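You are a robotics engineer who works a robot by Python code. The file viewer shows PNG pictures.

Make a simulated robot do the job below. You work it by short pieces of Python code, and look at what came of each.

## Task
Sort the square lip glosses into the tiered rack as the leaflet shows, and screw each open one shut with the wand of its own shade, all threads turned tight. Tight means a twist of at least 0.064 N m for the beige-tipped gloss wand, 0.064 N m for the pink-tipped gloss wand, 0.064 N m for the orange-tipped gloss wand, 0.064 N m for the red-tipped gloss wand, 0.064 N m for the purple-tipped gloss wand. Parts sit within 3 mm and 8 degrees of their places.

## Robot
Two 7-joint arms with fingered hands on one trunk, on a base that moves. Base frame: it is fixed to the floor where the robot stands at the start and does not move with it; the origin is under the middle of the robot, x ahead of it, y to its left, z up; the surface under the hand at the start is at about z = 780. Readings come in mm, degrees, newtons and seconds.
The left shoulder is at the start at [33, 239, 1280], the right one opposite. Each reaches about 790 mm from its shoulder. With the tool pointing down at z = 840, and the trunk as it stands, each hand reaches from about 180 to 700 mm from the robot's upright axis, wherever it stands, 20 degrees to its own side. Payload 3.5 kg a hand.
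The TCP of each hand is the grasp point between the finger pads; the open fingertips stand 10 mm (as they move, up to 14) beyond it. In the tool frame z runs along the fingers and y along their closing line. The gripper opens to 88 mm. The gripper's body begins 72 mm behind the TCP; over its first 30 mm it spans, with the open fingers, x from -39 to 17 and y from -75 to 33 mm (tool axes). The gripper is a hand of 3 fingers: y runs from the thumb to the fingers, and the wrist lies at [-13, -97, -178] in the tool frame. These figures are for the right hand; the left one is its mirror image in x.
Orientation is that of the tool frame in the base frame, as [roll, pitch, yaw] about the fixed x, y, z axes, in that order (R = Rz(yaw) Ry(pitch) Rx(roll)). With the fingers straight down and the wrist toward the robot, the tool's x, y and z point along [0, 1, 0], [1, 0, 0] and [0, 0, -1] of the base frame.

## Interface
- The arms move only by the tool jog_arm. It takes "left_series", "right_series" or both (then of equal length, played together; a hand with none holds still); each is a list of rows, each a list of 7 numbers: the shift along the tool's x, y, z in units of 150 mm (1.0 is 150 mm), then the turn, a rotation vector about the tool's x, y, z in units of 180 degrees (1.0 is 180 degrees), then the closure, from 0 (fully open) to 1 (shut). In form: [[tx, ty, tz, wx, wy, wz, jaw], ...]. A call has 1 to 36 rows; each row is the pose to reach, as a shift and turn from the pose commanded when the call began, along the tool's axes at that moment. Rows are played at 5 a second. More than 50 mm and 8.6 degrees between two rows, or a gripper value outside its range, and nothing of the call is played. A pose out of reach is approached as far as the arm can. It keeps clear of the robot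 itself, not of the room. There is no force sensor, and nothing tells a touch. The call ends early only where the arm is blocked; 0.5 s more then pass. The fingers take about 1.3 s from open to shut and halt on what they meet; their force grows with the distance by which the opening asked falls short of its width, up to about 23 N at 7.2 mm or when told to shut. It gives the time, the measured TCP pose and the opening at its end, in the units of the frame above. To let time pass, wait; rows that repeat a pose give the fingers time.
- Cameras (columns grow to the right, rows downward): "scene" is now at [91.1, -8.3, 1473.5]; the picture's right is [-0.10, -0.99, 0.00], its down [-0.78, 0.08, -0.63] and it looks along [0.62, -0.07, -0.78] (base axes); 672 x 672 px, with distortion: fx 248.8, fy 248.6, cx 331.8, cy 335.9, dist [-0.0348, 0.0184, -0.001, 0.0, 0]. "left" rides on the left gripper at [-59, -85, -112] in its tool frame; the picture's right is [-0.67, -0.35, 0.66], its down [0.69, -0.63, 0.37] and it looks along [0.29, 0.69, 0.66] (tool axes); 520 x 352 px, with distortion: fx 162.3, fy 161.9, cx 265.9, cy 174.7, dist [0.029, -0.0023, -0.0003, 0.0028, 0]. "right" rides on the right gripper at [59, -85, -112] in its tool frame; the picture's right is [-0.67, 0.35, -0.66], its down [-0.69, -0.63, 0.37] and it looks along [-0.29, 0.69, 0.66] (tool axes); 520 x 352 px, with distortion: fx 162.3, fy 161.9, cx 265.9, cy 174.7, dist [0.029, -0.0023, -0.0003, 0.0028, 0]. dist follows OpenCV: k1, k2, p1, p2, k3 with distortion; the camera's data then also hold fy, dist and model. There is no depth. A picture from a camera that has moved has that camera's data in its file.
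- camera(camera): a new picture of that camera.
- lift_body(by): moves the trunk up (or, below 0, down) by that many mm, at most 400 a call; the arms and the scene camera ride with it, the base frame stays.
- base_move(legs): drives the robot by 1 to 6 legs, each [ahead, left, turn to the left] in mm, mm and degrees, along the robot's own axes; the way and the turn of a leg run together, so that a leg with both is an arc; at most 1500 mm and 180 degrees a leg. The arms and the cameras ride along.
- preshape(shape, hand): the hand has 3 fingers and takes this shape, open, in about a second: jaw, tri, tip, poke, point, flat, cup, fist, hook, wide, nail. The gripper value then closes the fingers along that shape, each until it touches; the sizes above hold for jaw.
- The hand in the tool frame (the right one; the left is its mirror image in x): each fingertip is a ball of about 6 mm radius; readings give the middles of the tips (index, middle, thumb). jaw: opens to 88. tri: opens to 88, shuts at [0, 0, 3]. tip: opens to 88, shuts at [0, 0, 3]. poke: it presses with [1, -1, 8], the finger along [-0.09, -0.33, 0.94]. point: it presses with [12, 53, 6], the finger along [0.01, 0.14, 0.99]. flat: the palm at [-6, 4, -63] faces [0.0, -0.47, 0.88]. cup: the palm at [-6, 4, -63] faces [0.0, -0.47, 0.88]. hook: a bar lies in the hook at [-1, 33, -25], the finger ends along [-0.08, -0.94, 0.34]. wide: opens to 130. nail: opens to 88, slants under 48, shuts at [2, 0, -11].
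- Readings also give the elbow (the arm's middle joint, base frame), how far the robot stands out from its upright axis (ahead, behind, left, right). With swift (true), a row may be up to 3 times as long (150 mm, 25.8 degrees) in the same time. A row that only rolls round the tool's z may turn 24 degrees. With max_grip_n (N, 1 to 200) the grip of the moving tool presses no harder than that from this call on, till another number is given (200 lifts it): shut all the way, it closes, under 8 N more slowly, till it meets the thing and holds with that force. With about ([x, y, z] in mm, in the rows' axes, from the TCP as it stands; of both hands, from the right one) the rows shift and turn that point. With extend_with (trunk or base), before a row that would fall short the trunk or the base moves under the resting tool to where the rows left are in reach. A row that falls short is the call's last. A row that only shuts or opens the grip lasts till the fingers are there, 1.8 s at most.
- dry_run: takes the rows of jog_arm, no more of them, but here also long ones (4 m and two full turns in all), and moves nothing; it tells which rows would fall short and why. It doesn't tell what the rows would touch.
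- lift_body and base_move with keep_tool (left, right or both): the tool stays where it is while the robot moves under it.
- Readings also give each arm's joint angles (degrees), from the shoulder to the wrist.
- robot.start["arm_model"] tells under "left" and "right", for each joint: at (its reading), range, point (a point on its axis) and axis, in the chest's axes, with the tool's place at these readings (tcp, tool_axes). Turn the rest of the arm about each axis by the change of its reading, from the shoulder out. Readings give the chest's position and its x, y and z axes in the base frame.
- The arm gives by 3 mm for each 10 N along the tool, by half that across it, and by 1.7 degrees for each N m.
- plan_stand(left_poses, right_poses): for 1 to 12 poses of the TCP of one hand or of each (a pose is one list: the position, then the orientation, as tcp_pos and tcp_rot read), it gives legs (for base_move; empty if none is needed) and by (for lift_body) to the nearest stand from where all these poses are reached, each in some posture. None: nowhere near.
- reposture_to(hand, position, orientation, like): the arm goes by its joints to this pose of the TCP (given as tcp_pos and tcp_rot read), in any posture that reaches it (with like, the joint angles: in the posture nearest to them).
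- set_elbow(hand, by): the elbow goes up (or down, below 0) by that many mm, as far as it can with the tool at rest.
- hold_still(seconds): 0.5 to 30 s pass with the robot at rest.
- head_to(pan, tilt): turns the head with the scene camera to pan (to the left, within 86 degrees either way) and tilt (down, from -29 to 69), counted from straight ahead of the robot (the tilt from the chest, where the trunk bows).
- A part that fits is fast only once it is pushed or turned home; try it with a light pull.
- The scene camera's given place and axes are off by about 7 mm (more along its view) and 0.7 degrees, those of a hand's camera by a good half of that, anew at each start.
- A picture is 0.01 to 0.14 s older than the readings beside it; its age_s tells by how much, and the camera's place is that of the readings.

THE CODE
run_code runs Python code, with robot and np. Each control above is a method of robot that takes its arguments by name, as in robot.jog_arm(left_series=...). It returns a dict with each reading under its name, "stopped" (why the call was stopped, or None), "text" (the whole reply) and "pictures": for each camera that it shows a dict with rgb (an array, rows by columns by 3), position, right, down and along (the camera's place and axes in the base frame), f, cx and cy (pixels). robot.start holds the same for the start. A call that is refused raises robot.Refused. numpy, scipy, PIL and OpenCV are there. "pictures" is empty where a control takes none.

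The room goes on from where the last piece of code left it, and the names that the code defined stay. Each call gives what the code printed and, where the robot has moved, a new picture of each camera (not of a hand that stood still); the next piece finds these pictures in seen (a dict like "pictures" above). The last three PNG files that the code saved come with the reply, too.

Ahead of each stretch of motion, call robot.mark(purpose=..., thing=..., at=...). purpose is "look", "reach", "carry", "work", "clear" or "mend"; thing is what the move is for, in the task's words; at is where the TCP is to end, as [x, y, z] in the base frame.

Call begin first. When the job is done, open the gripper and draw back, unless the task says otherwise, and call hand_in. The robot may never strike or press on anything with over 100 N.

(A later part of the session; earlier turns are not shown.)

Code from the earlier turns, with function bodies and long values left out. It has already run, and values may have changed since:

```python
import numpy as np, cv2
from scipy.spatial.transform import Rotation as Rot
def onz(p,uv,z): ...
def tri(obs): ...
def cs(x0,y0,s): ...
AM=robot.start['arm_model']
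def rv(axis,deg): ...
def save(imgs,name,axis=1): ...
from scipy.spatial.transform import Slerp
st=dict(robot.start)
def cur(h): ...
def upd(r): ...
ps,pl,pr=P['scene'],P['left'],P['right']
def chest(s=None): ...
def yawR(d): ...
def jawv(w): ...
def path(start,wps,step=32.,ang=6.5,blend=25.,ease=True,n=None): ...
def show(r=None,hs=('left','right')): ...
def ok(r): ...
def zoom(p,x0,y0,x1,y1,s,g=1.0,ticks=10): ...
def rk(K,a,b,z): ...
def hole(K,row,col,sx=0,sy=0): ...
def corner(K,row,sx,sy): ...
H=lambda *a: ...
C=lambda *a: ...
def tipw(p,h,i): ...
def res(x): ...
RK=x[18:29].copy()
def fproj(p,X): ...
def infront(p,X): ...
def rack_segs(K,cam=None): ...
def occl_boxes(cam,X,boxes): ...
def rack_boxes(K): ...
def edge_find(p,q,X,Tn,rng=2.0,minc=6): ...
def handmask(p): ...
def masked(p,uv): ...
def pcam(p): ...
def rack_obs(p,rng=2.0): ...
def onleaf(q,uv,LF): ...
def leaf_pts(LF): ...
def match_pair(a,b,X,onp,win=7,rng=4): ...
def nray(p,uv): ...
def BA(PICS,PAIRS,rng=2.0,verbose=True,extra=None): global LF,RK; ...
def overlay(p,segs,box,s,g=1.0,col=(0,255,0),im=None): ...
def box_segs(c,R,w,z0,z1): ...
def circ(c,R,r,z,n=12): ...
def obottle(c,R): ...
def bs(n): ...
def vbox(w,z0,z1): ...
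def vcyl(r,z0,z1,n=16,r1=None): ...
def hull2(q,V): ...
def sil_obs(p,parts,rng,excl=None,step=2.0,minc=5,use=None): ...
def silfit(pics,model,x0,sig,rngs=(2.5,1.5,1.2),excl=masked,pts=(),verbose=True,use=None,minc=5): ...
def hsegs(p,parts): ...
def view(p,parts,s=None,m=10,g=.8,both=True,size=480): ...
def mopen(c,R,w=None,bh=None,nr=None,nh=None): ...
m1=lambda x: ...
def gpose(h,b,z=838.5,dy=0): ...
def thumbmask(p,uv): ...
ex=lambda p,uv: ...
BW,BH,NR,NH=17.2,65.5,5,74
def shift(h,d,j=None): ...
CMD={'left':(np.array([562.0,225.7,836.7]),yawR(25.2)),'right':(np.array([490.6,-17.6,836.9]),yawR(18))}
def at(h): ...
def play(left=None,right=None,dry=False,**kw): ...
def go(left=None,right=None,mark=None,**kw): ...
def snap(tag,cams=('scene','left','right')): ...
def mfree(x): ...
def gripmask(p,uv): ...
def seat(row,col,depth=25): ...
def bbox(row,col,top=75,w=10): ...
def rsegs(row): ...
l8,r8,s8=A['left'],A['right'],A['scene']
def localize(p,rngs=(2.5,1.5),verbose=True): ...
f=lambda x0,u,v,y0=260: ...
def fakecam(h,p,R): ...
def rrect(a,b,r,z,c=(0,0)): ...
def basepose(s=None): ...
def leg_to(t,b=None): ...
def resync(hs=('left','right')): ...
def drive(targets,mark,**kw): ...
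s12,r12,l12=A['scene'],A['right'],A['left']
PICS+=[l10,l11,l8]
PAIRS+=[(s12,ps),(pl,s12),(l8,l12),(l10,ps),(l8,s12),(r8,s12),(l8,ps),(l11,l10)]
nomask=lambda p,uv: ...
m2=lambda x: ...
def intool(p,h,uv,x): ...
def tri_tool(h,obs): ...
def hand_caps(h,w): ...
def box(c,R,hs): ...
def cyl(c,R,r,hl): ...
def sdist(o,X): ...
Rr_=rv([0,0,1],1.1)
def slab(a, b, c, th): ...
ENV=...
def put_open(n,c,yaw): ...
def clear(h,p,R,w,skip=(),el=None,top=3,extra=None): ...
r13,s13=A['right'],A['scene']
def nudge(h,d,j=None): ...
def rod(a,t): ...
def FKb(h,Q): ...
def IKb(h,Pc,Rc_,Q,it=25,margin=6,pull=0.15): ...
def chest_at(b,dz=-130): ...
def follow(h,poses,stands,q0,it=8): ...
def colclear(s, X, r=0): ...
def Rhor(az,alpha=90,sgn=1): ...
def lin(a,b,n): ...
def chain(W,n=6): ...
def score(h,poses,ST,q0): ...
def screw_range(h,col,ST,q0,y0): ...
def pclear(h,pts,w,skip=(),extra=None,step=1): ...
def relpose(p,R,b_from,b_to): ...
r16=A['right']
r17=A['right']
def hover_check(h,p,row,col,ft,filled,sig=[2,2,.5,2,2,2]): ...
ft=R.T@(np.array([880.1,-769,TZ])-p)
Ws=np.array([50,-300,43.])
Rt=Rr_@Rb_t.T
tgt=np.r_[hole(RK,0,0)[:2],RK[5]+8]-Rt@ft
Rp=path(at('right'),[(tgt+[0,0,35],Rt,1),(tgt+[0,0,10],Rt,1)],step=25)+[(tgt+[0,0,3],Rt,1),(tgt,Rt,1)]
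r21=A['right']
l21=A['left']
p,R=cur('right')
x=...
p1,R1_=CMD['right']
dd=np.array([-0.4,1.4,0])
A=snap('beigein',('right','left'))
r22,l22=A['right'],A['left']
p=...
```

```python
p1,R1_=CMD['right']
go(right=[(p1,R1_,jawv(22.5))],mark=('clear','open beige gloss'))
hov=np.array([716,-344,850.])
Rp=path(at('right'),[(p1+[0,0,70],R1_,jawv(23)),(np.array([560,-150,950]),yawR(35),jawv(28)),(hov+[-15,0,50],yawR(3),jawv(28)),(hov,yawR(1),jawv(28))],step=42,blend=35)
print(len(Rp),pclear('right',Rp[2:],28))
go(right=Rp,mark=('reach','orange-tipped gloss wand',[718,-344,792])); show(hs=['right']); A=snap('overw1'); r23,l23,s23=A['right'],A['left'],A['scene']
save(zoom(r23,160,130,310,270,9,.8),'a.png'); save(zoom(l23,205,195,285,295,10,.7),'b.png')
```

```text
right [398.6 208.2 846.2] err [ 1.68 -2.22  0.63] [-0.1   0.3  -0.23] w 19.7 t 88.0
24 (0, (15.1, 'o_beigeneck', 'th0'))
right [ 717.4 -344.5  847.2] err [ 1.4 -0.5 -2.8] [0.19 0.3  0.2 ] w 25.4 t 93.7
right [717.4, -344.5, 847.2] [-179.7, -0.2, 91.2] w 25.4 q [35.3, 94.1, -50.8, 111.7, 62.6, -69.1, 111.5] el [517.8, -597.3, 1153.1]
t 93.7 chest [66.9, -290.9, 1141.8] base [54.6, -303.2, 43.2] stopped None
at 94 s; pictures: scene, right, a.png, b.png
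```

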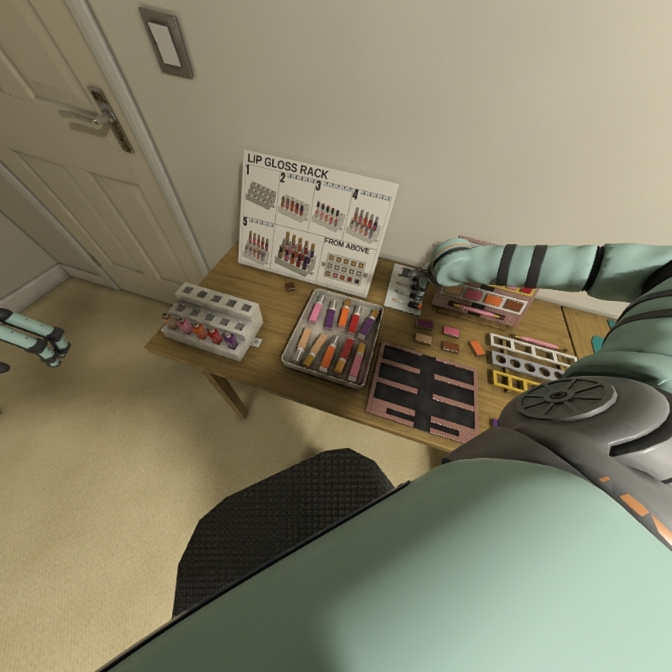

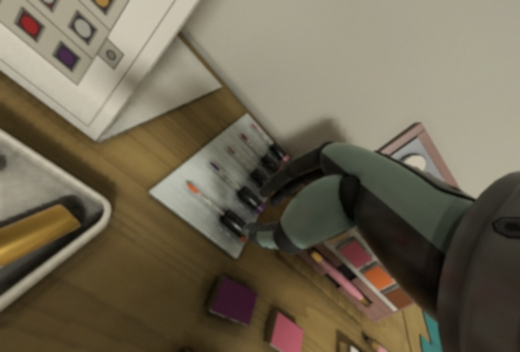

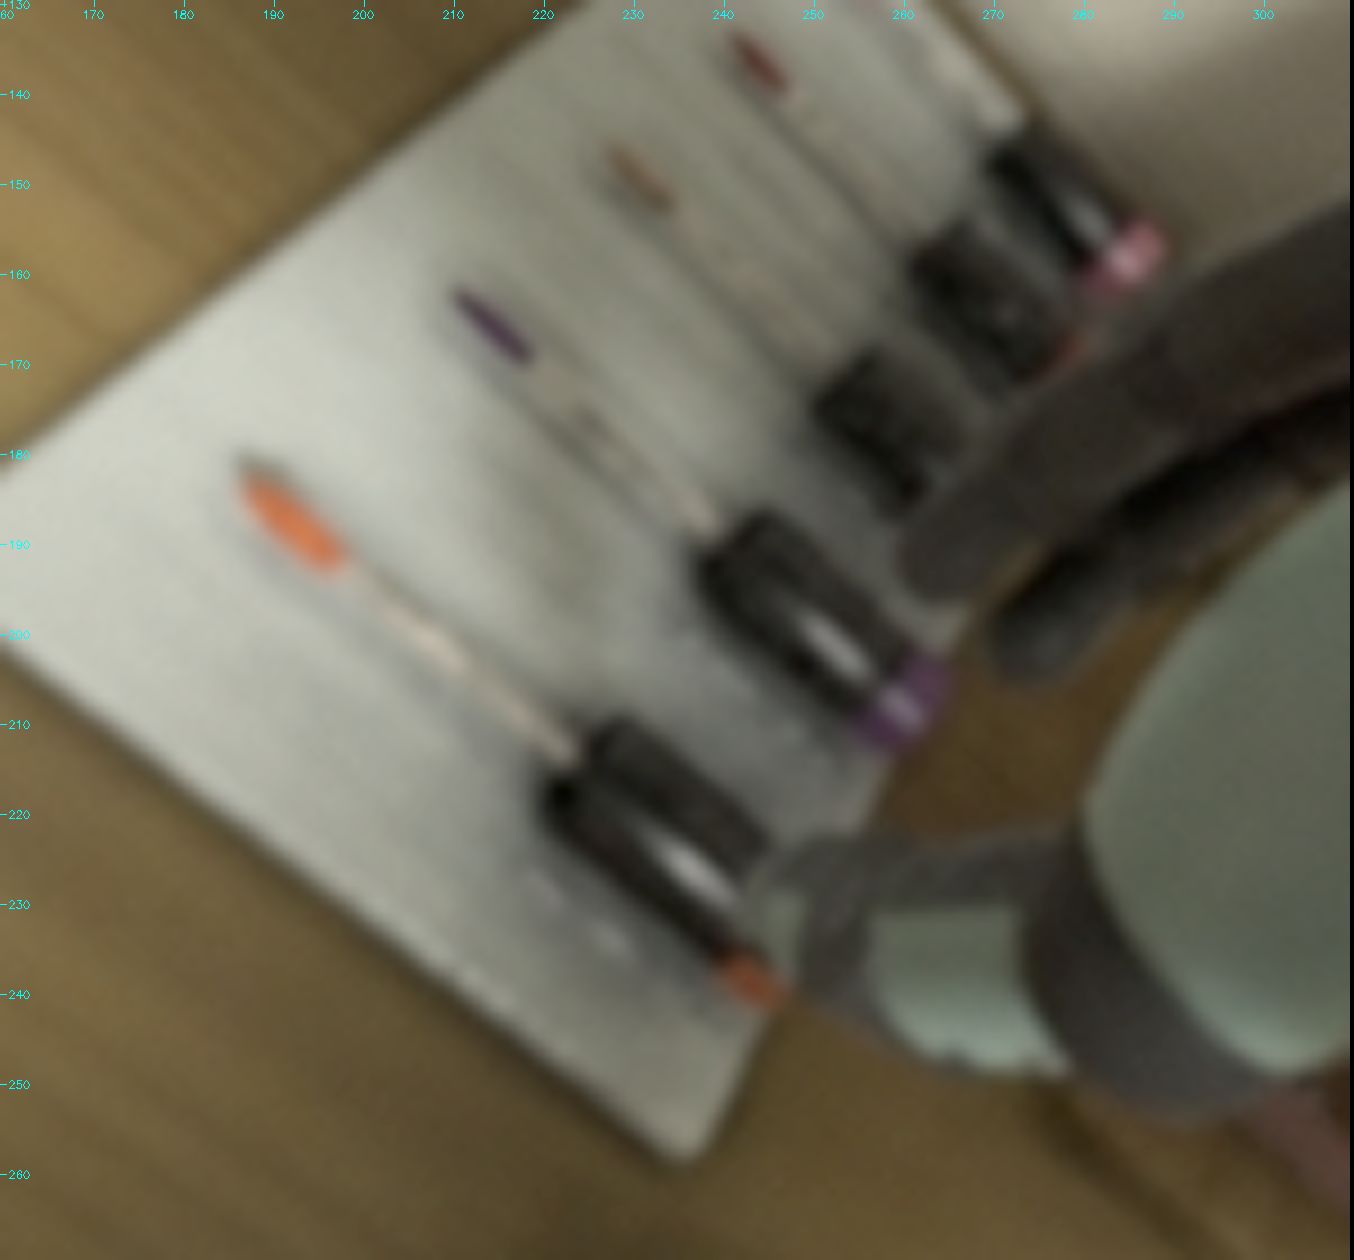

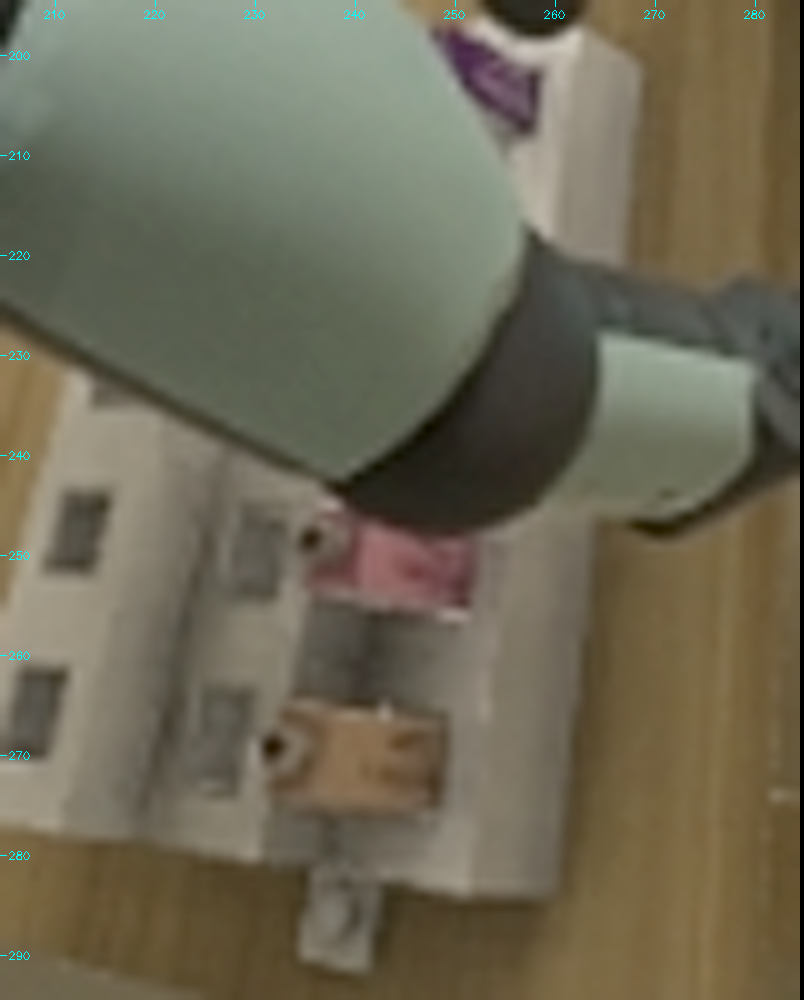

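```python
def axR(a):
    a=np.array(a,float);a/=np.linalg.norm(a); u=np.cross([0,0,1] if abs(a[2])<.9 else [1,0,0],a);u/=np.linalg.norm(u); return np.array([u,np.cross(a,u),a]).T
WR_,WL,WS,WT=8.3,36.,49.,14.
def vell(r,z0,z1,n=10):
    return np.array([[r*np.sin(t)*np.cos(f),r*np.sin(t)*np.sin(f),(z0+z1)/2+(z1-z0)/2*np.cos(t)] for t in np.radians([12,35,60,90,120,145,168]) for f in np.arange(n)*2*np.pi/n])
def mwand(c,a,r=None,L_=None,S_=None):
    R=axR(a); S_=S_ or WS; return [np.array(c)+V@R.T for V in(vcyl(r or WR_,0,L_ or WL),vell(2.1,-S_,-S_+WT))]
def dirv(az,el): az,el=np.radians([az,el]); return np.array([np.cos(az)*np.cos(el),np.sin(az)*np.cos(el),np.sin(el)])
mw=lambda x:mwand(x[:3],dirv(x[3],x[4]),*x[5:])
W9=cs(160,130,9)
def r12uv(x,y): return fproj(pcam(r12),[[x,y,787]])[0]
WD={}
r12m=lambda p,uv:(thumbmask(p,uv) if p is r23 else np.zeros(len(uv),bool))
for n,x0 in(('orange',718),('purple',757)):
    x=silfit([r23,r12,r8],mw,[x0,-327,788.5,-89,0,WR_,WL,WS],[3,3,2,3,2,1,3,3],excl=r12m,rngs=(3,2,1.5)); WD[n]=x[:5]
    save([view(p,mw(x),size=420) for p in(r23,r12,r8)],'a.png' if n=='orange' else 'b.png')
```

```text
[ 715.74 -335.53  794.6   -89.74    0.49    8.19   25.98   50.33] sd [0.15 0.26 0.31 0.27 0.59 0.13 0.66 0.55] n [38, 35, 27] rms 0.9
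[ 756.25 -331.8   790.69  -86.61   -3.82    8.36   34.39   48.11] sd [0.32 0.45 0.43 0.52 0.75 0.18 0.55 0.66] n [37, 27, 34] rms 0.85
at 94 s; pictures: a.png, b.png
```

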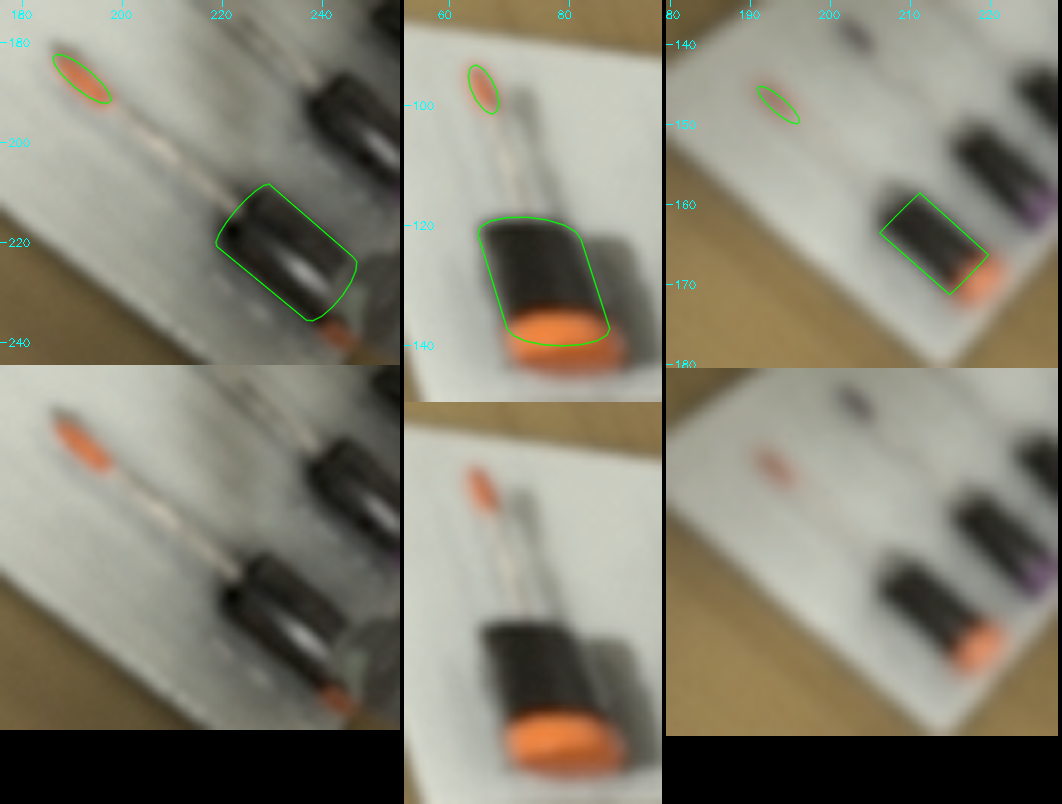

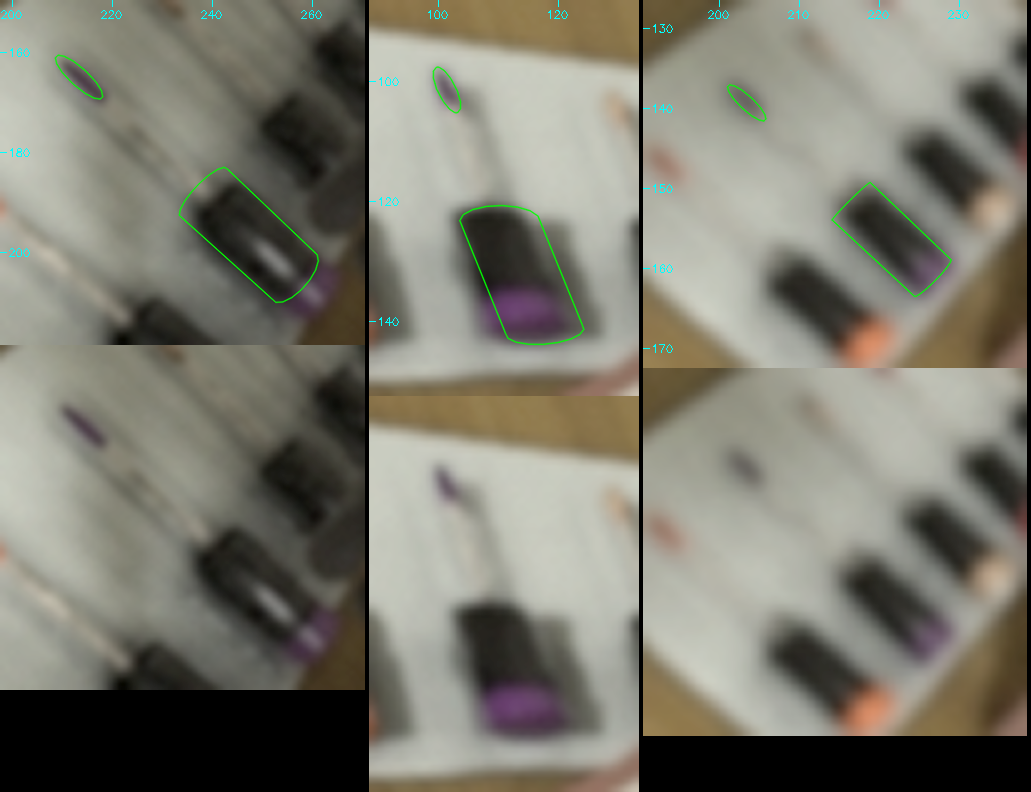

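```python
PAIRS+=[(r23,pl),(r23,s12),(r23,s13),(s13,ps),(r23,r8),(s23,ps),(r16,ps),(r17,ps)]; 
for p in(r16,r17,r21): PICS.append(p)
BA(PICS,PAIRS,1.5); print(r23['dx'],r8['dx'])
save([zoom(r23,140,100,300,270,4,.8),zoom(r12,25,70,190,165,5,.8)],'a.png'); save([zoom(s13,175,265,240,335,9,.9),zoom(pl,425,0,520,55,8,.9)],'b.png')
```

```text
[[ 0.82  5.99 -6.26  0.33  0.51 -0.5 ]
 [-1.97 -1.05 -0.65  0.04  0.35  0.01]
 [ 0.22 -0.33  8.14  0.63 -0.49  0.33]]
RK [443.57 129.38   1.11  42.29  40.02 813.93  22.09   9.99 102.23  62.94  63.39] LF [761.26  -0.02   0.58]
[(119, 0.44), (187, 0.78), (82, 0.54), (71, 0.59), (207, 0.69), (34, 0.46), (131, 0.82), (126, 0.67), (100, 0.73), (128, 0.61), (98, 0.48), (52, 0.62), (51, 0.61), (94, 0.68), (75, 0.66), (57, 0.97), (140, 0.35), (102, 0.42), (28, 0.23), (20, 0.37), (64, 0.47), (102, 0.31), (52, 0.33), (10, 0.23), (12, 0.29), (76, 0.41), (70, 0.44), (48, 0.25), (54, 0.4), (42, 0.38), (26, 0.22), (64, 0.58), (60, 0.3), (18, 0.32), (42, 0.44), (142, 0.48), (124, 0.32), (16, 0.34), (120, 0.39), (82, 0.37), (26, 0.45), (86, 0.35), (22, 0.23), (2, 0.79), (66, 0.45), (2, 0.39), (152, 0.37), (44, 0.37), (72, 0.5), (8, 0.89), (18, 0.94), (138, 0.86)]
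sd [0.89 1.24 1.   0.1  0.08 0.07 0.51 0.44 0.66 0.07 0.07 0.06 0.59 0.42 0.65 0.07 0.07 0.07 0.36 0.31 0.07 0.06 0.05 0.74 0.08 0.02 0.13 0.1  0.1 ]
[ 0.05 -0.8  -0.3   0.04 -0.02  0.04] [-0.04  0.05  0.14 -0.04  0.    0.02]
at 94 s; pictures: a.png, b.png
```

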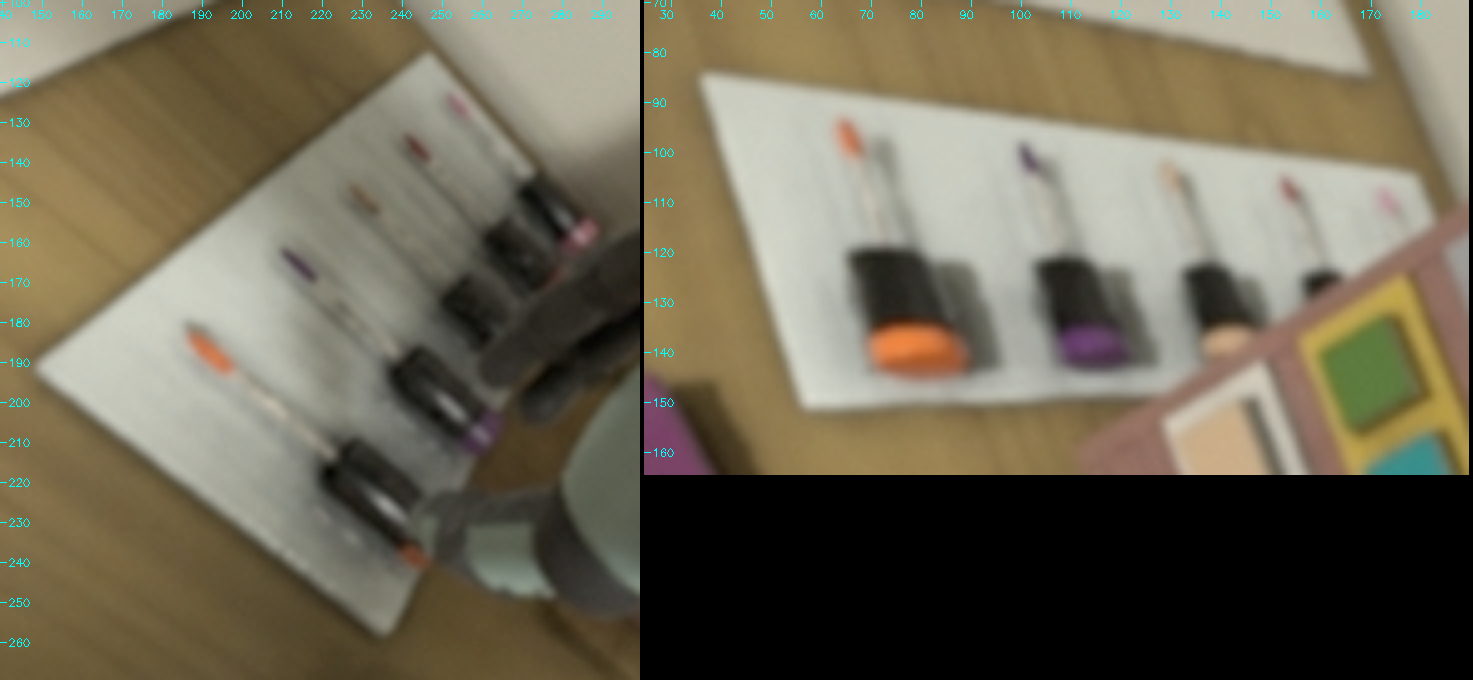

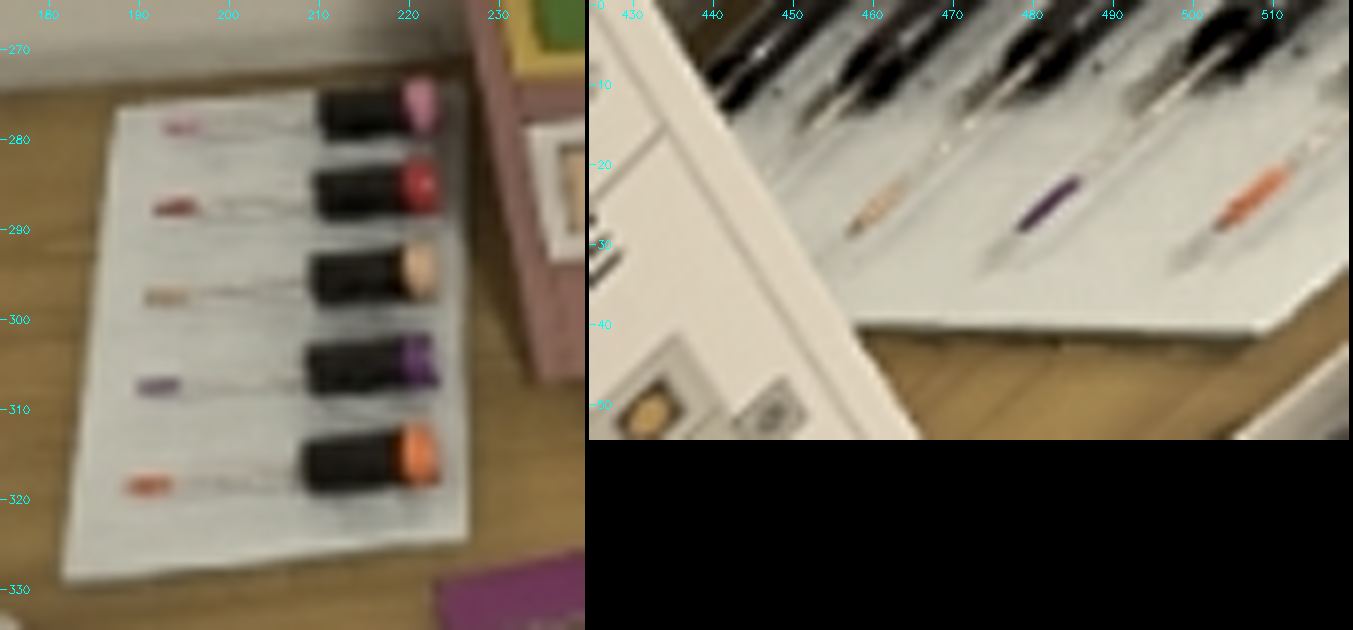

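```python
a_=cs(140,100,4);b_=lambda u,v:cs(25,70,5)(u-644,v);c_=cs(175,265,9);d_=lambda u,v:cs(425,0,8)(u-589,v);e_=cs(100,60,6)
T_={'mat FL':[(r23,a_(32,370)),(r12,b_(699,73)),(s13,c_(62,582)),(pl,d_(1264,333)),(r8,e_(450,523))],
'mat FR':[(r23,a_(385,639)),(r12,b_(805,409)),(s13,c_(470,540)),(r8,e_(688,730))],
'mat BL':[(r23,a_(431,51)),(r12,b_(1418,174)),(s13,c_(117,107)),(r8,e_(745,315))],
'tip orange':[(r23,W9(296,527)),(r12,b_(850,139)),(s13,c_(149,486)),(pl,d_(1251,199)),(r8,e_(562,525))],
'tip purple':[(r23,W9(495,327)),(r12,b_(1028,159)),(s13,c_(158,387)),(pl,d_(1049,204)),(r8,e_(622,476))],
'tip beige':[(r23,W9(643,180)),(r12,b_(1171,177)),(s13,c_(166,297)),(pl,d_(877,208))],
'tip red':[(r23,W9(762,66)),(r12,b_(1290,191)),(s13,c_(175,207)),(r8,e_(724,399))],
'tip pink':[(r23,a_(460,107)),(r12,b_(1388,201)),(s13,c_(182,127))],
'end orange':[(r12,b_(918,351)),(s13,c_(420,455)),(r8,e_(714,660))],
'end purple':[(r12,b_(1093,347)),(s13,c_(420,361)),(r8,e_(760,605)),(r23,W9(905,703))],
'end pink':[(s13,c_(420,105)),(r8,e_(879,474)),(r23,W9(1127,257))]}
for k,o in T_.items(): print(k,*tri([(pcam(p),uv) for p,uv in o]))
```

```text
mat FL [ 691.49 -266.44  783.74] [array([-0.7, -1. ]), array([0.9, 0. ]), array([0.1, 0.1]), array([ 0.9, -0.2]), array([0.2, 0.2])]
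mat FR [ 692.4  -376.64  782.71] [array([-0.3, -0.1]), array([ 0.1, -0.1]), array([-0.1, -0. ]), array([0.2, 0.2])]
mat BL [ 890.48 -264.67  786.  ] [array([-0.4,  0. ]), array([ 0.1, -0.2]), array([-0.2, -0.3]), array([0.1, 0.5])]
tip orange [ 716.22 -290.81  793.33] [array([-0.9, -0.5]), array([ 1.1, -0.1]), array([ 0.1, -0. ]), array([ 1. , -0.4]), array([-0. ,  0.2])]
tip purple [ 754.23 -290.18  793.55] [array([-0.9, -0.3]), array([ 0.8, -0.1]), array([-0.,  0.]), array([ 0.7, -0.3]), array([0.3, 0.2])]
tip beige [ 792.14 -290.05  793.29] [array([-0.7, -0.2]), array([ 0.6, -0.1]), array([ 0.1, -0.1]), array([ 0.7, -0.2])]
tip red [ 829.33 -290.39  794.3 ] [array([-0.4, -0.1]), array([ 0. , -0.3]), array([0.2, 0.2]), array([0.3, 0. ])]
tip pink [ 866.67 -290.24  795.  ] [array([-0.2, -0.1]), array([-0. , -0.2]), array([ 0.2, -0. ])]
end orange [ 716.02 -365.14  795.09] [array([ 0.4, -0.3]), array([-0.1,  0.1]), array([0.1, 0.3])]
end purple [ 752.6  -365.18  797.13] [array([-0.5, -0.2]), array([-0.1, -0.1]), array([0.8, 0.4]), array([-1.4, -0.6])]
end pink [ 864.35 -363.47  799.81] [array([-0.3, -0.1]), array([0.2, 0.4]), array([-0.2, -0.3])]
at 94 s; pictures: none, as the robot has not moved
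```

```python
WR_,WL,WS,WT=8.4,33.,52.,14.
WX={'orange':716.0,'purple':754.0,'beige':792.0,'red':829.8,'pink':867.5}; COL={'beige':0,'pink':1,'orange':2,'red':3,'purple':4}
ENV['mat']=box([791,-321,782],np.eye(3),[100,56,2.2])
ENV['wall']=box([916+200,-260,1200],Rr_,[200,2000,1200])
for n,x in WX.items(): ENV['w_'+n]=cyl([x,-352,793.8],axR([0,1,0]),8.7,16.5)
def wgrasp(n,beta=8,lean=0,c=None):
    R=rv([1,0,0],lean)@yawR(0)@rv([1,0,0],-beta); c=np.array([WX[n],-350.5,793.5]) if c is None else c
    return c-R@np.array([0,-0.5,3]),R
done=[]
for n in WX:
    done.append('w_'+n)
    for beta in(0,8,14):
        p,R=wgrasp(n,beta); print(n,beta,R[:,2],clear('right',p,R,25,skip=done))
p,R=wgrasp('orange',8)
Rp=path(at('right'),[(p+[-1,0,22],R,jawv(26)),(p+[-0.7,0,6],R,jawv(25.5))],step=14,blend=5)+[(p+[-0.5,0,1.5],R,jawv(25.5)),(p+[-0.5,0,0],R,jawv(25.5))]
print(pclear('right',Rp,25))
```

```text
orange 0 [ 0.  0. -1.] [(-0.9, 'w_purple', 'idx0'), (3.3, 'mat', 'idx0'), (8.0, 'table', 'idx0')]
orange 8 [ 0.14  0.   -0.99] [(1.8, 'mat', 'th0'), (2.4, 'w_purple', 'idx0'), (6.5, 'table', 'th0')]
orange 14 [ 0.24  0.   -0.97] [(-0.1, 'mat', 'th0'), (4.5, 'w_purple', 'idx0'), (4.6, 'table', 'th0')]
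purple 0 [ 0.  0. -1.] [(-0.9, 'w_beige', 'idx0'), (3.3, 'mat', 'idx0'), (8.0, 'table', 'idx0')]
purple 8 [ 0.14  0.   -0.99] [(1.8, 'mat', 'th0'), (2.4, 'w_beige', 'idx0'), (6.5, 'table', 'th0')]
purple 14 [ 0.24  0.   -0.97] [(-0.1, 'mat', 'th0'), (4.5, 'w_beige', 'idx0'), (4.6, 'table', 'th0')]
beige 0 [ 0.  0. -1.] [(-1.0, 'w_red', 'idx0'), (3.3, 'mat', 'idx0'), (8.0, 'table', 'idx0')]
beige 8 [ 0.14  0.   -0.99] [(1.8, 'mat', 'th0'), (2.2, 'w_red', 'idx0'), (6.5, 'table', 'th0')]
beige 14 [ 0.24  0.   -0.97] [(-0.1, 'mat', 'th0'), (4.3, 'w_red', 'idx0'), (4.6, 'table', 'th0')]
red 0 [ 0.  0. -1.] [(-1.1, 'w_pink', 'idx0'), (3.3, 'mat', 'idx0'), (8.0, 'table', 'idx0')]
red 8 [ 0.14  0.   -0.99] [(1.8, 'mat', 'th0'), (2.1, 'w_pink', 'idx0'), (6.5, 'table', 'th0')]
red 14 [ 0.24  0.   -0.97] [(-0.1, 'mat', 'th0'), (4.3, 'w_pink', 'idx0'), (4.6, 'table', 'th0')]
pink 0 [ 0.  0. -1.] [(-1.2, 'palette', 'flange'), (3.3, 'mat', 'idx0'), (7.6, 'wall', 'idx1')]
pink 8 [ 0.14  0.   -0.99] [(1.8, 'mat', 'th0'), (4.7, 'palette', 'flange'), (6.5, 'table', 'th0')]
pink 14 [ 0.24  0.   -0.97] [(-0.1, 'mat', 'th0'), (4.6, 'table', 'th0'), (9.9, 'palette', 'flange')]
(6, (1.8, 'mat', 'th0'))
at 94 s; pictures: none, as the robot has not moved
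```

```python
p,R=wgrasp('orange',8)
Rp=path(at('right'),[(p+[-2,0,22],R,jawv(27)),(p+[-1.5,0,8],R,jawv(27))],step=16,blend=5)+[(p+[-1.5,0,4],R,jawv(27))]
go(right=Rp,mark=('reach','orange-tipped gloss wand',p)); r24=snap('atw1',('right',))['right']; print(st['right_fingertips'])
def wfit(pic,n,sig=[2,2,.5,1.5,.5],excl=thumbmask):
    x=silfit([pic],mw,[WX[n],-335.5,793.8,-90,0],sig,excl=excl,rngs=(2.5,1.5)); p,R=cur('right'); print('cap middle in tool',R.T@(x[:3]+dirv(*x[3:5])*16.5-p)); return x
x=wfit(r24,'orange'); save(view(r24,mw(x),m=25,size=650),'a.png')
```

```text
right [ 714.3 -351.2  798.3] err [-0.28 -0.7  -2.24] [0.1 0.3 0.2] w 25.3 t 95.3
[[5.8, 20.2, 4.2], [-9.3, 20.2, 2.3], [-0.2, -20.6, 3.6]]
[ 720.41 -335.01  789.4   -88.95    0.02] sd [0.8  0.29 0.86 0.54 0.49] n [40] rms 1.45
cap middle in tool [-0.35  5.16  9.67]
at 95 s; pictures: scene, right, a.png
```

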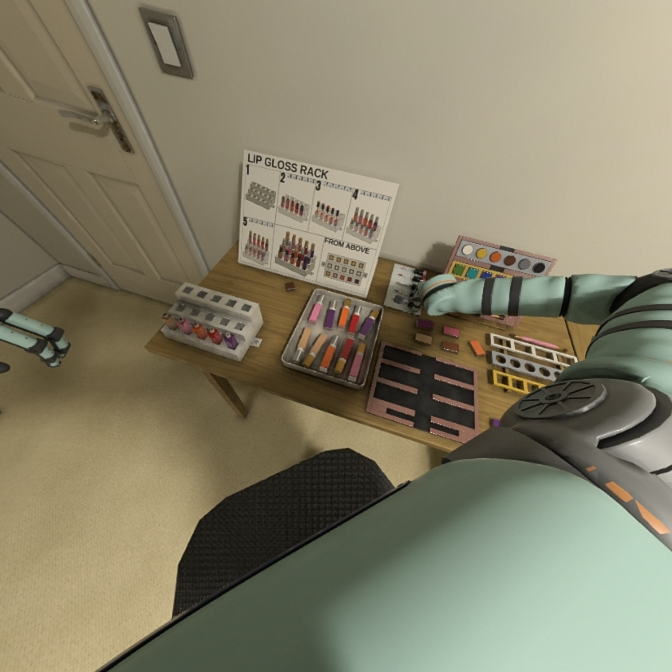

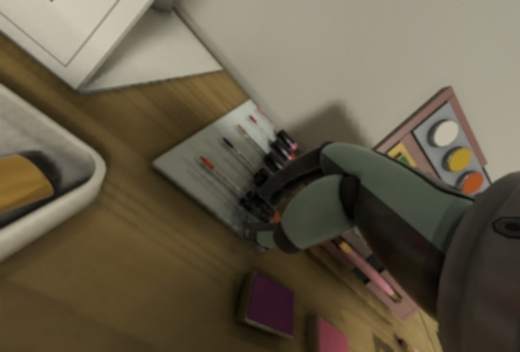

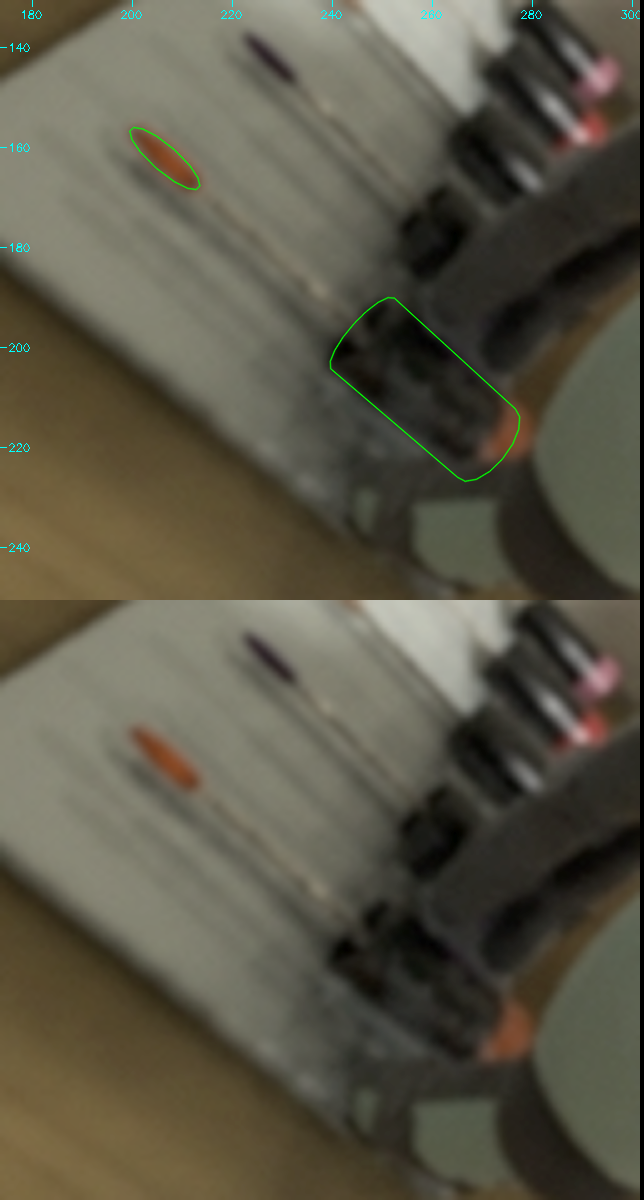

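```python
print(onz(pcam(r24),[[206.8,162.2],[227.7,142.2]],793.5)); print(*tri([(pcam(p),uv) for p,uv in T_['tip orange']+[(r24,np.array([206.8,162.2]))]]))
p0,R0=CMD['right']; a=(p0+[1.8,0.3,-1.6],R0,jawv(23))
go(right=[a,a[:2]+(1.,)],mark=('reach','orange-tipped gloss wand'),max_grip_n=12); r25=snap('w1held',('right',))['right']; print(st['right_fingertips'])
save(zoom(r25,180,130,310,260,6,.7),'a.png')
```

```text
[[ 715.98 -290.23  793.5 ]
 [ 753.48 -289.79  793.5 ]]
[ 716.22 -290.69  793.3 ] [array([-1. , -0.6]), array([ 1.1, -0.1]), array([ 0.1, -0. ]), array([ 0.9, -0.3]), array([-0. ,  0.2]), array([0.5, 0.4])]
right [ 716.1 -351.   797.4] err [-0.28 -0.8  -1.54] [0.1 0.3 0.2] w 15.2 t 96.4
[[4.9, 12.5, 3.3], [-8.6, 13.2, 3.8], [0.3, -15.7, 2.9]]
at 96 s; pictures: scene, right, a.png
```

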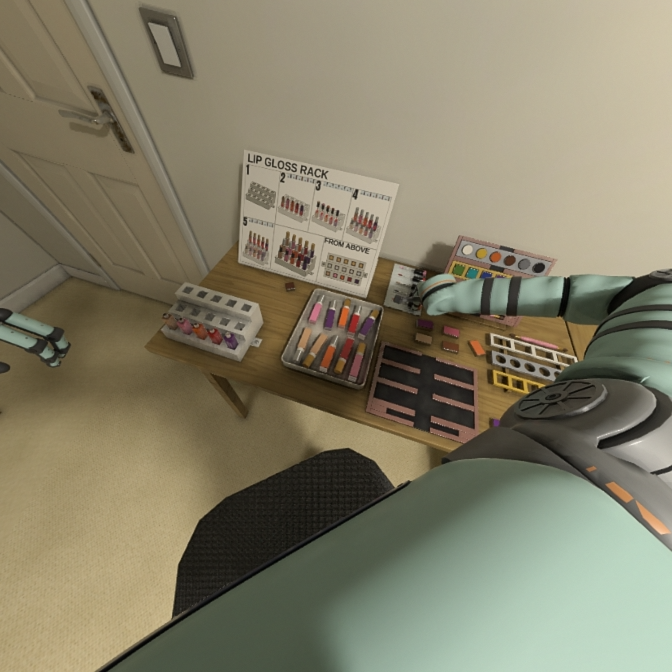

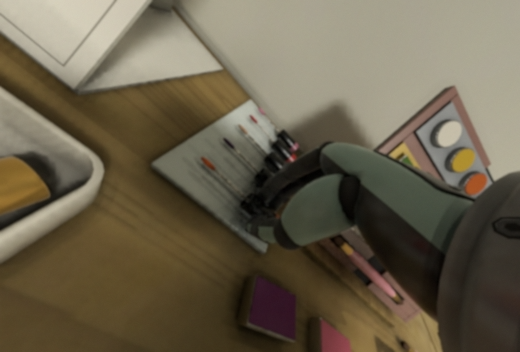

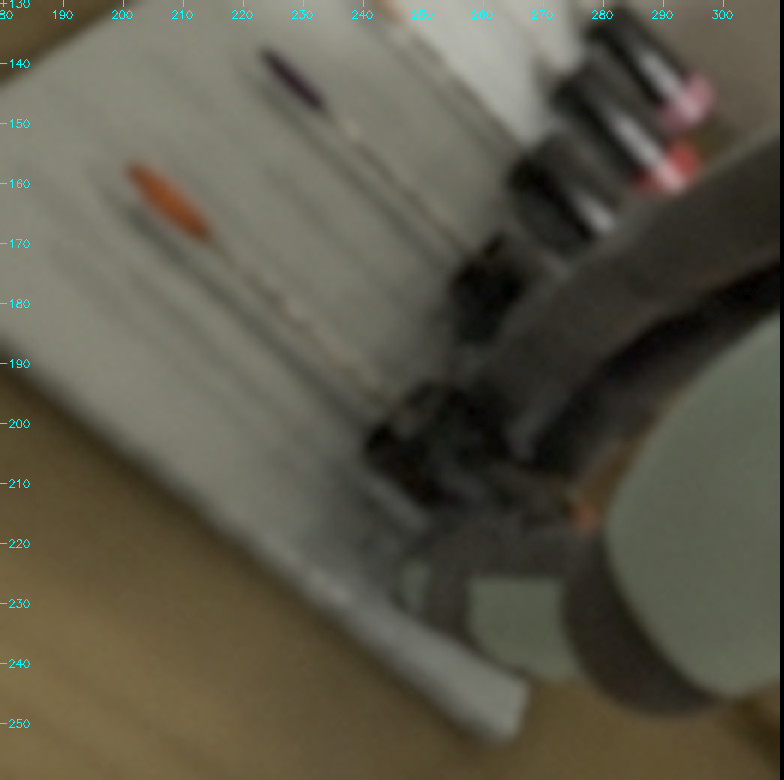

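```python
del ENV['w_orange']
HW=np.array([[x,-1,3,r] for x,r in((-12,8.5),(0,8.5),(10,8.5),(25,2),(35,2),(45,2),(55,2),(66,2))],float)
def neck(col): return seat(0,col)+[0,0,NH]
def Rmix(a,b,t): return Slerp([0,1],Rot.from_matrix([a,b]))(t).as_matrix()
def wand_carry(col,az=12,up=7):
    p0,R0=CMD['right']; Rt=Rhor(az); tgt=neck(col)+[0,0,up]-Rt@np.array([67.5,-1,3])
    W=[(p0+[0,0,30],R0,1),(p0+[-25,8,85],R0,1),(np.array([560,-190,965]),Rmix(R0,Rt,.5),1),(tgt+[0,0,28],Rt,1),(tgt+[0,0,8],Rt,1)]
    return path(at('right'),W,step=40,ang=6.8,blend=25)+[(tgt+[0,0,2],Rt,1),(tgt,Rt,1)],tgt,Rt
Rp,tgt,Rt=wand_carry(2)
lp=np.array([395,hole(RK,0,2)[1]+95,925]); Lp=path(at('left'),[(lp+[-60,0,60],yawR(-42),jawv(34)),(lp,yawR(-40),jawv(34))],n=len(Rp)-12); Lp=[at('left')]*10+Lp
print(len(Rp),pclear('right',Rp[3:],15,extra=HW,skip=['o_orange']),pclear('left',Lp,34))
for z in(0,40,62): print(z,clear('right',tgt-[0,0,z],Rt,24))
E,Q,EL,WR=follow('right',Rp,[tuple(basepose())],st['right_joint angles'],it=5); print(E.max(),Q[::6,0].round(),EL[::6,0].round())
def hh(Lp,Rp):
    N=max(len(Lp),len(Rp)); out=[]
    for i in range(N):
        X=[]
        for h,Pp in(('left',Lp),('right',Rp)):
            p,R,j=Pp[min(i,len(Pp)-1)]; S_,_=hand_caps(h,max(15,88*(1-j))); X.append(np.c_[p+S_[:,:3]@R.T,S_[:,3]])
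        out.append((np.linalg.norm(X[0][:,None,:3]-X[1][None,:,:3],axis=-1)-X[0][:,None,3]-X[1][None,:,3]).min())
    return round(min(out)),int(np.argmin(out))
print('hands',hh(Lp,Rp),play(Lp,Rp,dry=True))
```

```text
29 (25, (33.8, 'o_pink', 'held')) (26, (53.5, 'o_beigeneck', 'idx0'))
0 [(64.1, 'o_pinkneck', 'idx0'), (65.1, 'o_orangeneck', 'idx0'), (68.1, 'o_redneck', 'th1')]
40 [(26.5, 'o_pinkneck', 'idx0'), (26.8, 'o_orangeneck', 'idx0'), (30.1, 'o_redneck', 'th1')]
62 [(10.0, 'o_orangeneck', 'idx0'), (10.6, 'o_pinkneck', 'idx0'), (11.2, 'o_pink', 'idx0')]
5.485973003129216 [[  20.   83.  -39.  110.   44.  -76.  119.]
 [  26.   87.  -35.  130.   55. -102.  124.]
 [  13.   12.  -13.  138.   -7. -103.   32.]
 [  24.    3.  -39.  119.  -33.  -87.   10.]
 [  47.   -2.  -54.   88.  -28.  -81.    4.]] [[ 507. -608. 1087.]
 [ 516. -601. 1114.]
 [ 336. -441.  844.]
 [ 321. -362.  851.]
 [ 356. -260.  908.]]
hands (35, 24) True
at 96 s; pictures: scene
```

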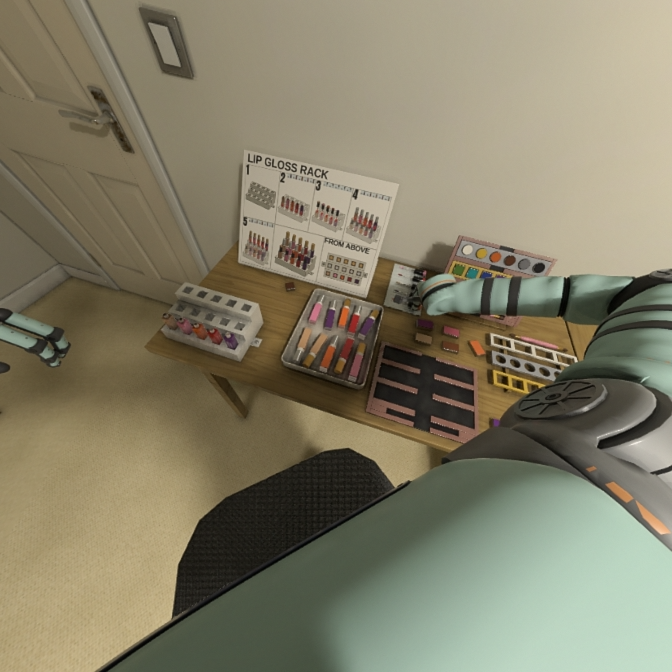

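```python
WOFF={'right':np.array([-13,-97,-178.]),'left':np.array([13,-97,-178.])}
def shoulder(h): cp,cR=chest(); return cp+cR@np.array(AM[h]['point'][1])
def elbow_worst(h,pts):
    S0=shoulder(h); out=[]
    for p,R,*_ in pts:
        Wp=p+R@WOFF[h]; d=np.linalg.norm(Wp-S0); u=(Wp-S0)/d; a=(302**2-287**2+d*d)/(2*d); r=np.sqrt(max(302**2-a*a,0)); dn=np.array([0,0,-1.])-u*(-u[2]); dn/=np.linalg.norm(dn); out.append(np.r_[S0+u*a+dn*r,d])
    out=np.array(out); return out[out[:,2].argmin()].round(),out[:,3].min().round(),out[:,3].max().round()
def viaw(h,w,R,j): return (np.array(w)-R@WOFF[h],R,j)
def wand_carry(col,az=12,up=7,ft=(67.5,-1,3),pre=None):
    p0,R0=CMD['right']; Rt=Rhor(az); tgt=neck(col)+[0,0,up]-Rt@np.array(ft)
    W=(pre or [(p0+[0,0,30],R0,1),(p0+[-25,12,90],R0,1)])+[viaw('right',[485,-190,1060],Rmix(R0,Rt,.42),1),(tgt+[10,-12,38],Rmix(R0,Rt,.95),1),(tgt+[0,0,8],Rt,1)]
    return path(at('right'),W,step=40,ang=6.8,blend=25)+[(tgt+[0,0,2],Rt,1),(tgt,Rt,1)],tgt,Rt
Rp,tgt,Rt=wand_carry(2)
Lp=path(at('left'),[(lp+[-60,0,60],yawR(-42),jawv(34)),(lp,yawR(-40),jawv(34))],n=len(Rp)-14); Lp=[at('left')]*12+Lp
print(len(Rp),pclear('right',Rp[3:],15,extra=HW,skip=['o_orange']),elbow_worst('right',Rp),hh(Lp,Rp))
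go(Lp,Rp,mark=('carry','orange-tipped gloss wand',tgt-[0,0,60])); show(); print(st['right_fingertips']); A=snap('w1over'); r26,l26=A['right'],A['left']
```

```text
29 (25, (33.8, 'o_pink', 'held')) (array([ 340., -419.,  846.,  381.]), np.float64(320.0), np.float64(472.0)) (37, 24)
left [395.2 219.8 925. ] err [ 0.2  -3.76  0.  ] [ 0.26  0.31 -0.2 ] w 34.5 t 103.2
right [398.7 126.5 938. ] err [ 0.55 -2.42  0.57] [0.  0.2 0. ] w 12.3 t 103.2
left [395.2, 219.8, 925.0] [-179.6, 0.0, 49.8] w 34.5 q [64.2, 25.3, -10.3, 61.8, 106.1, -117.7, -19.1] el [93.2, 151.1, 1018.7]
right [398.7, 126.5, 938.0] [166.6, 89.8, 178.6] w 12.3 q [90.0, 9.0, -100.9, 88.4, 30.5, -116.9, 66.0] el [433.9, -173.9, 1083.6]
t 103.2 chest [67.3, -289.2, 1143.7] base [54.6, -303.2, 43.2] stopped None
[[4.4, 12.1, 3.3], [-9.7, 11.9, 2.1], [1.7, -13.0, 3.1]]
at 103 s; pictures: scene, right, left
```

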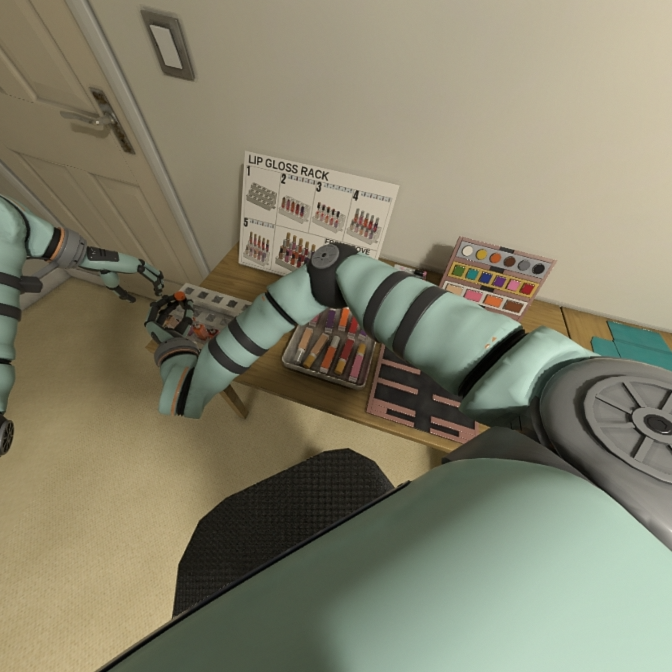

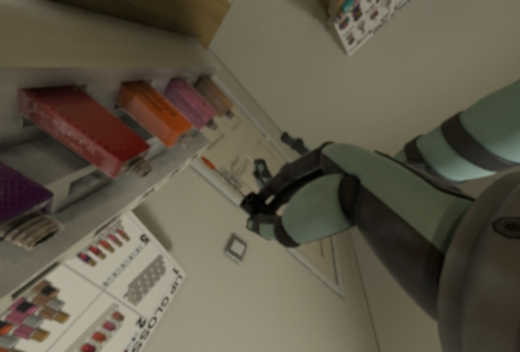

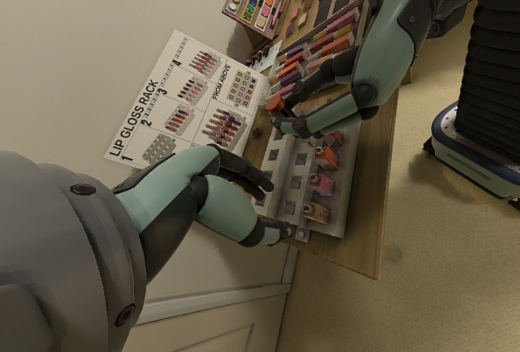

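```python
save(zoom(r26,110,70,280,220,8,.7),'a.png'); save(zoom(l26,255,85,355,230,9,.7),'b.png'); save(zoom(r26,0,150,170,260,7,.6),'c.png')
```

```text
at 103 s; pictures: a.png, b.png, c.png
```

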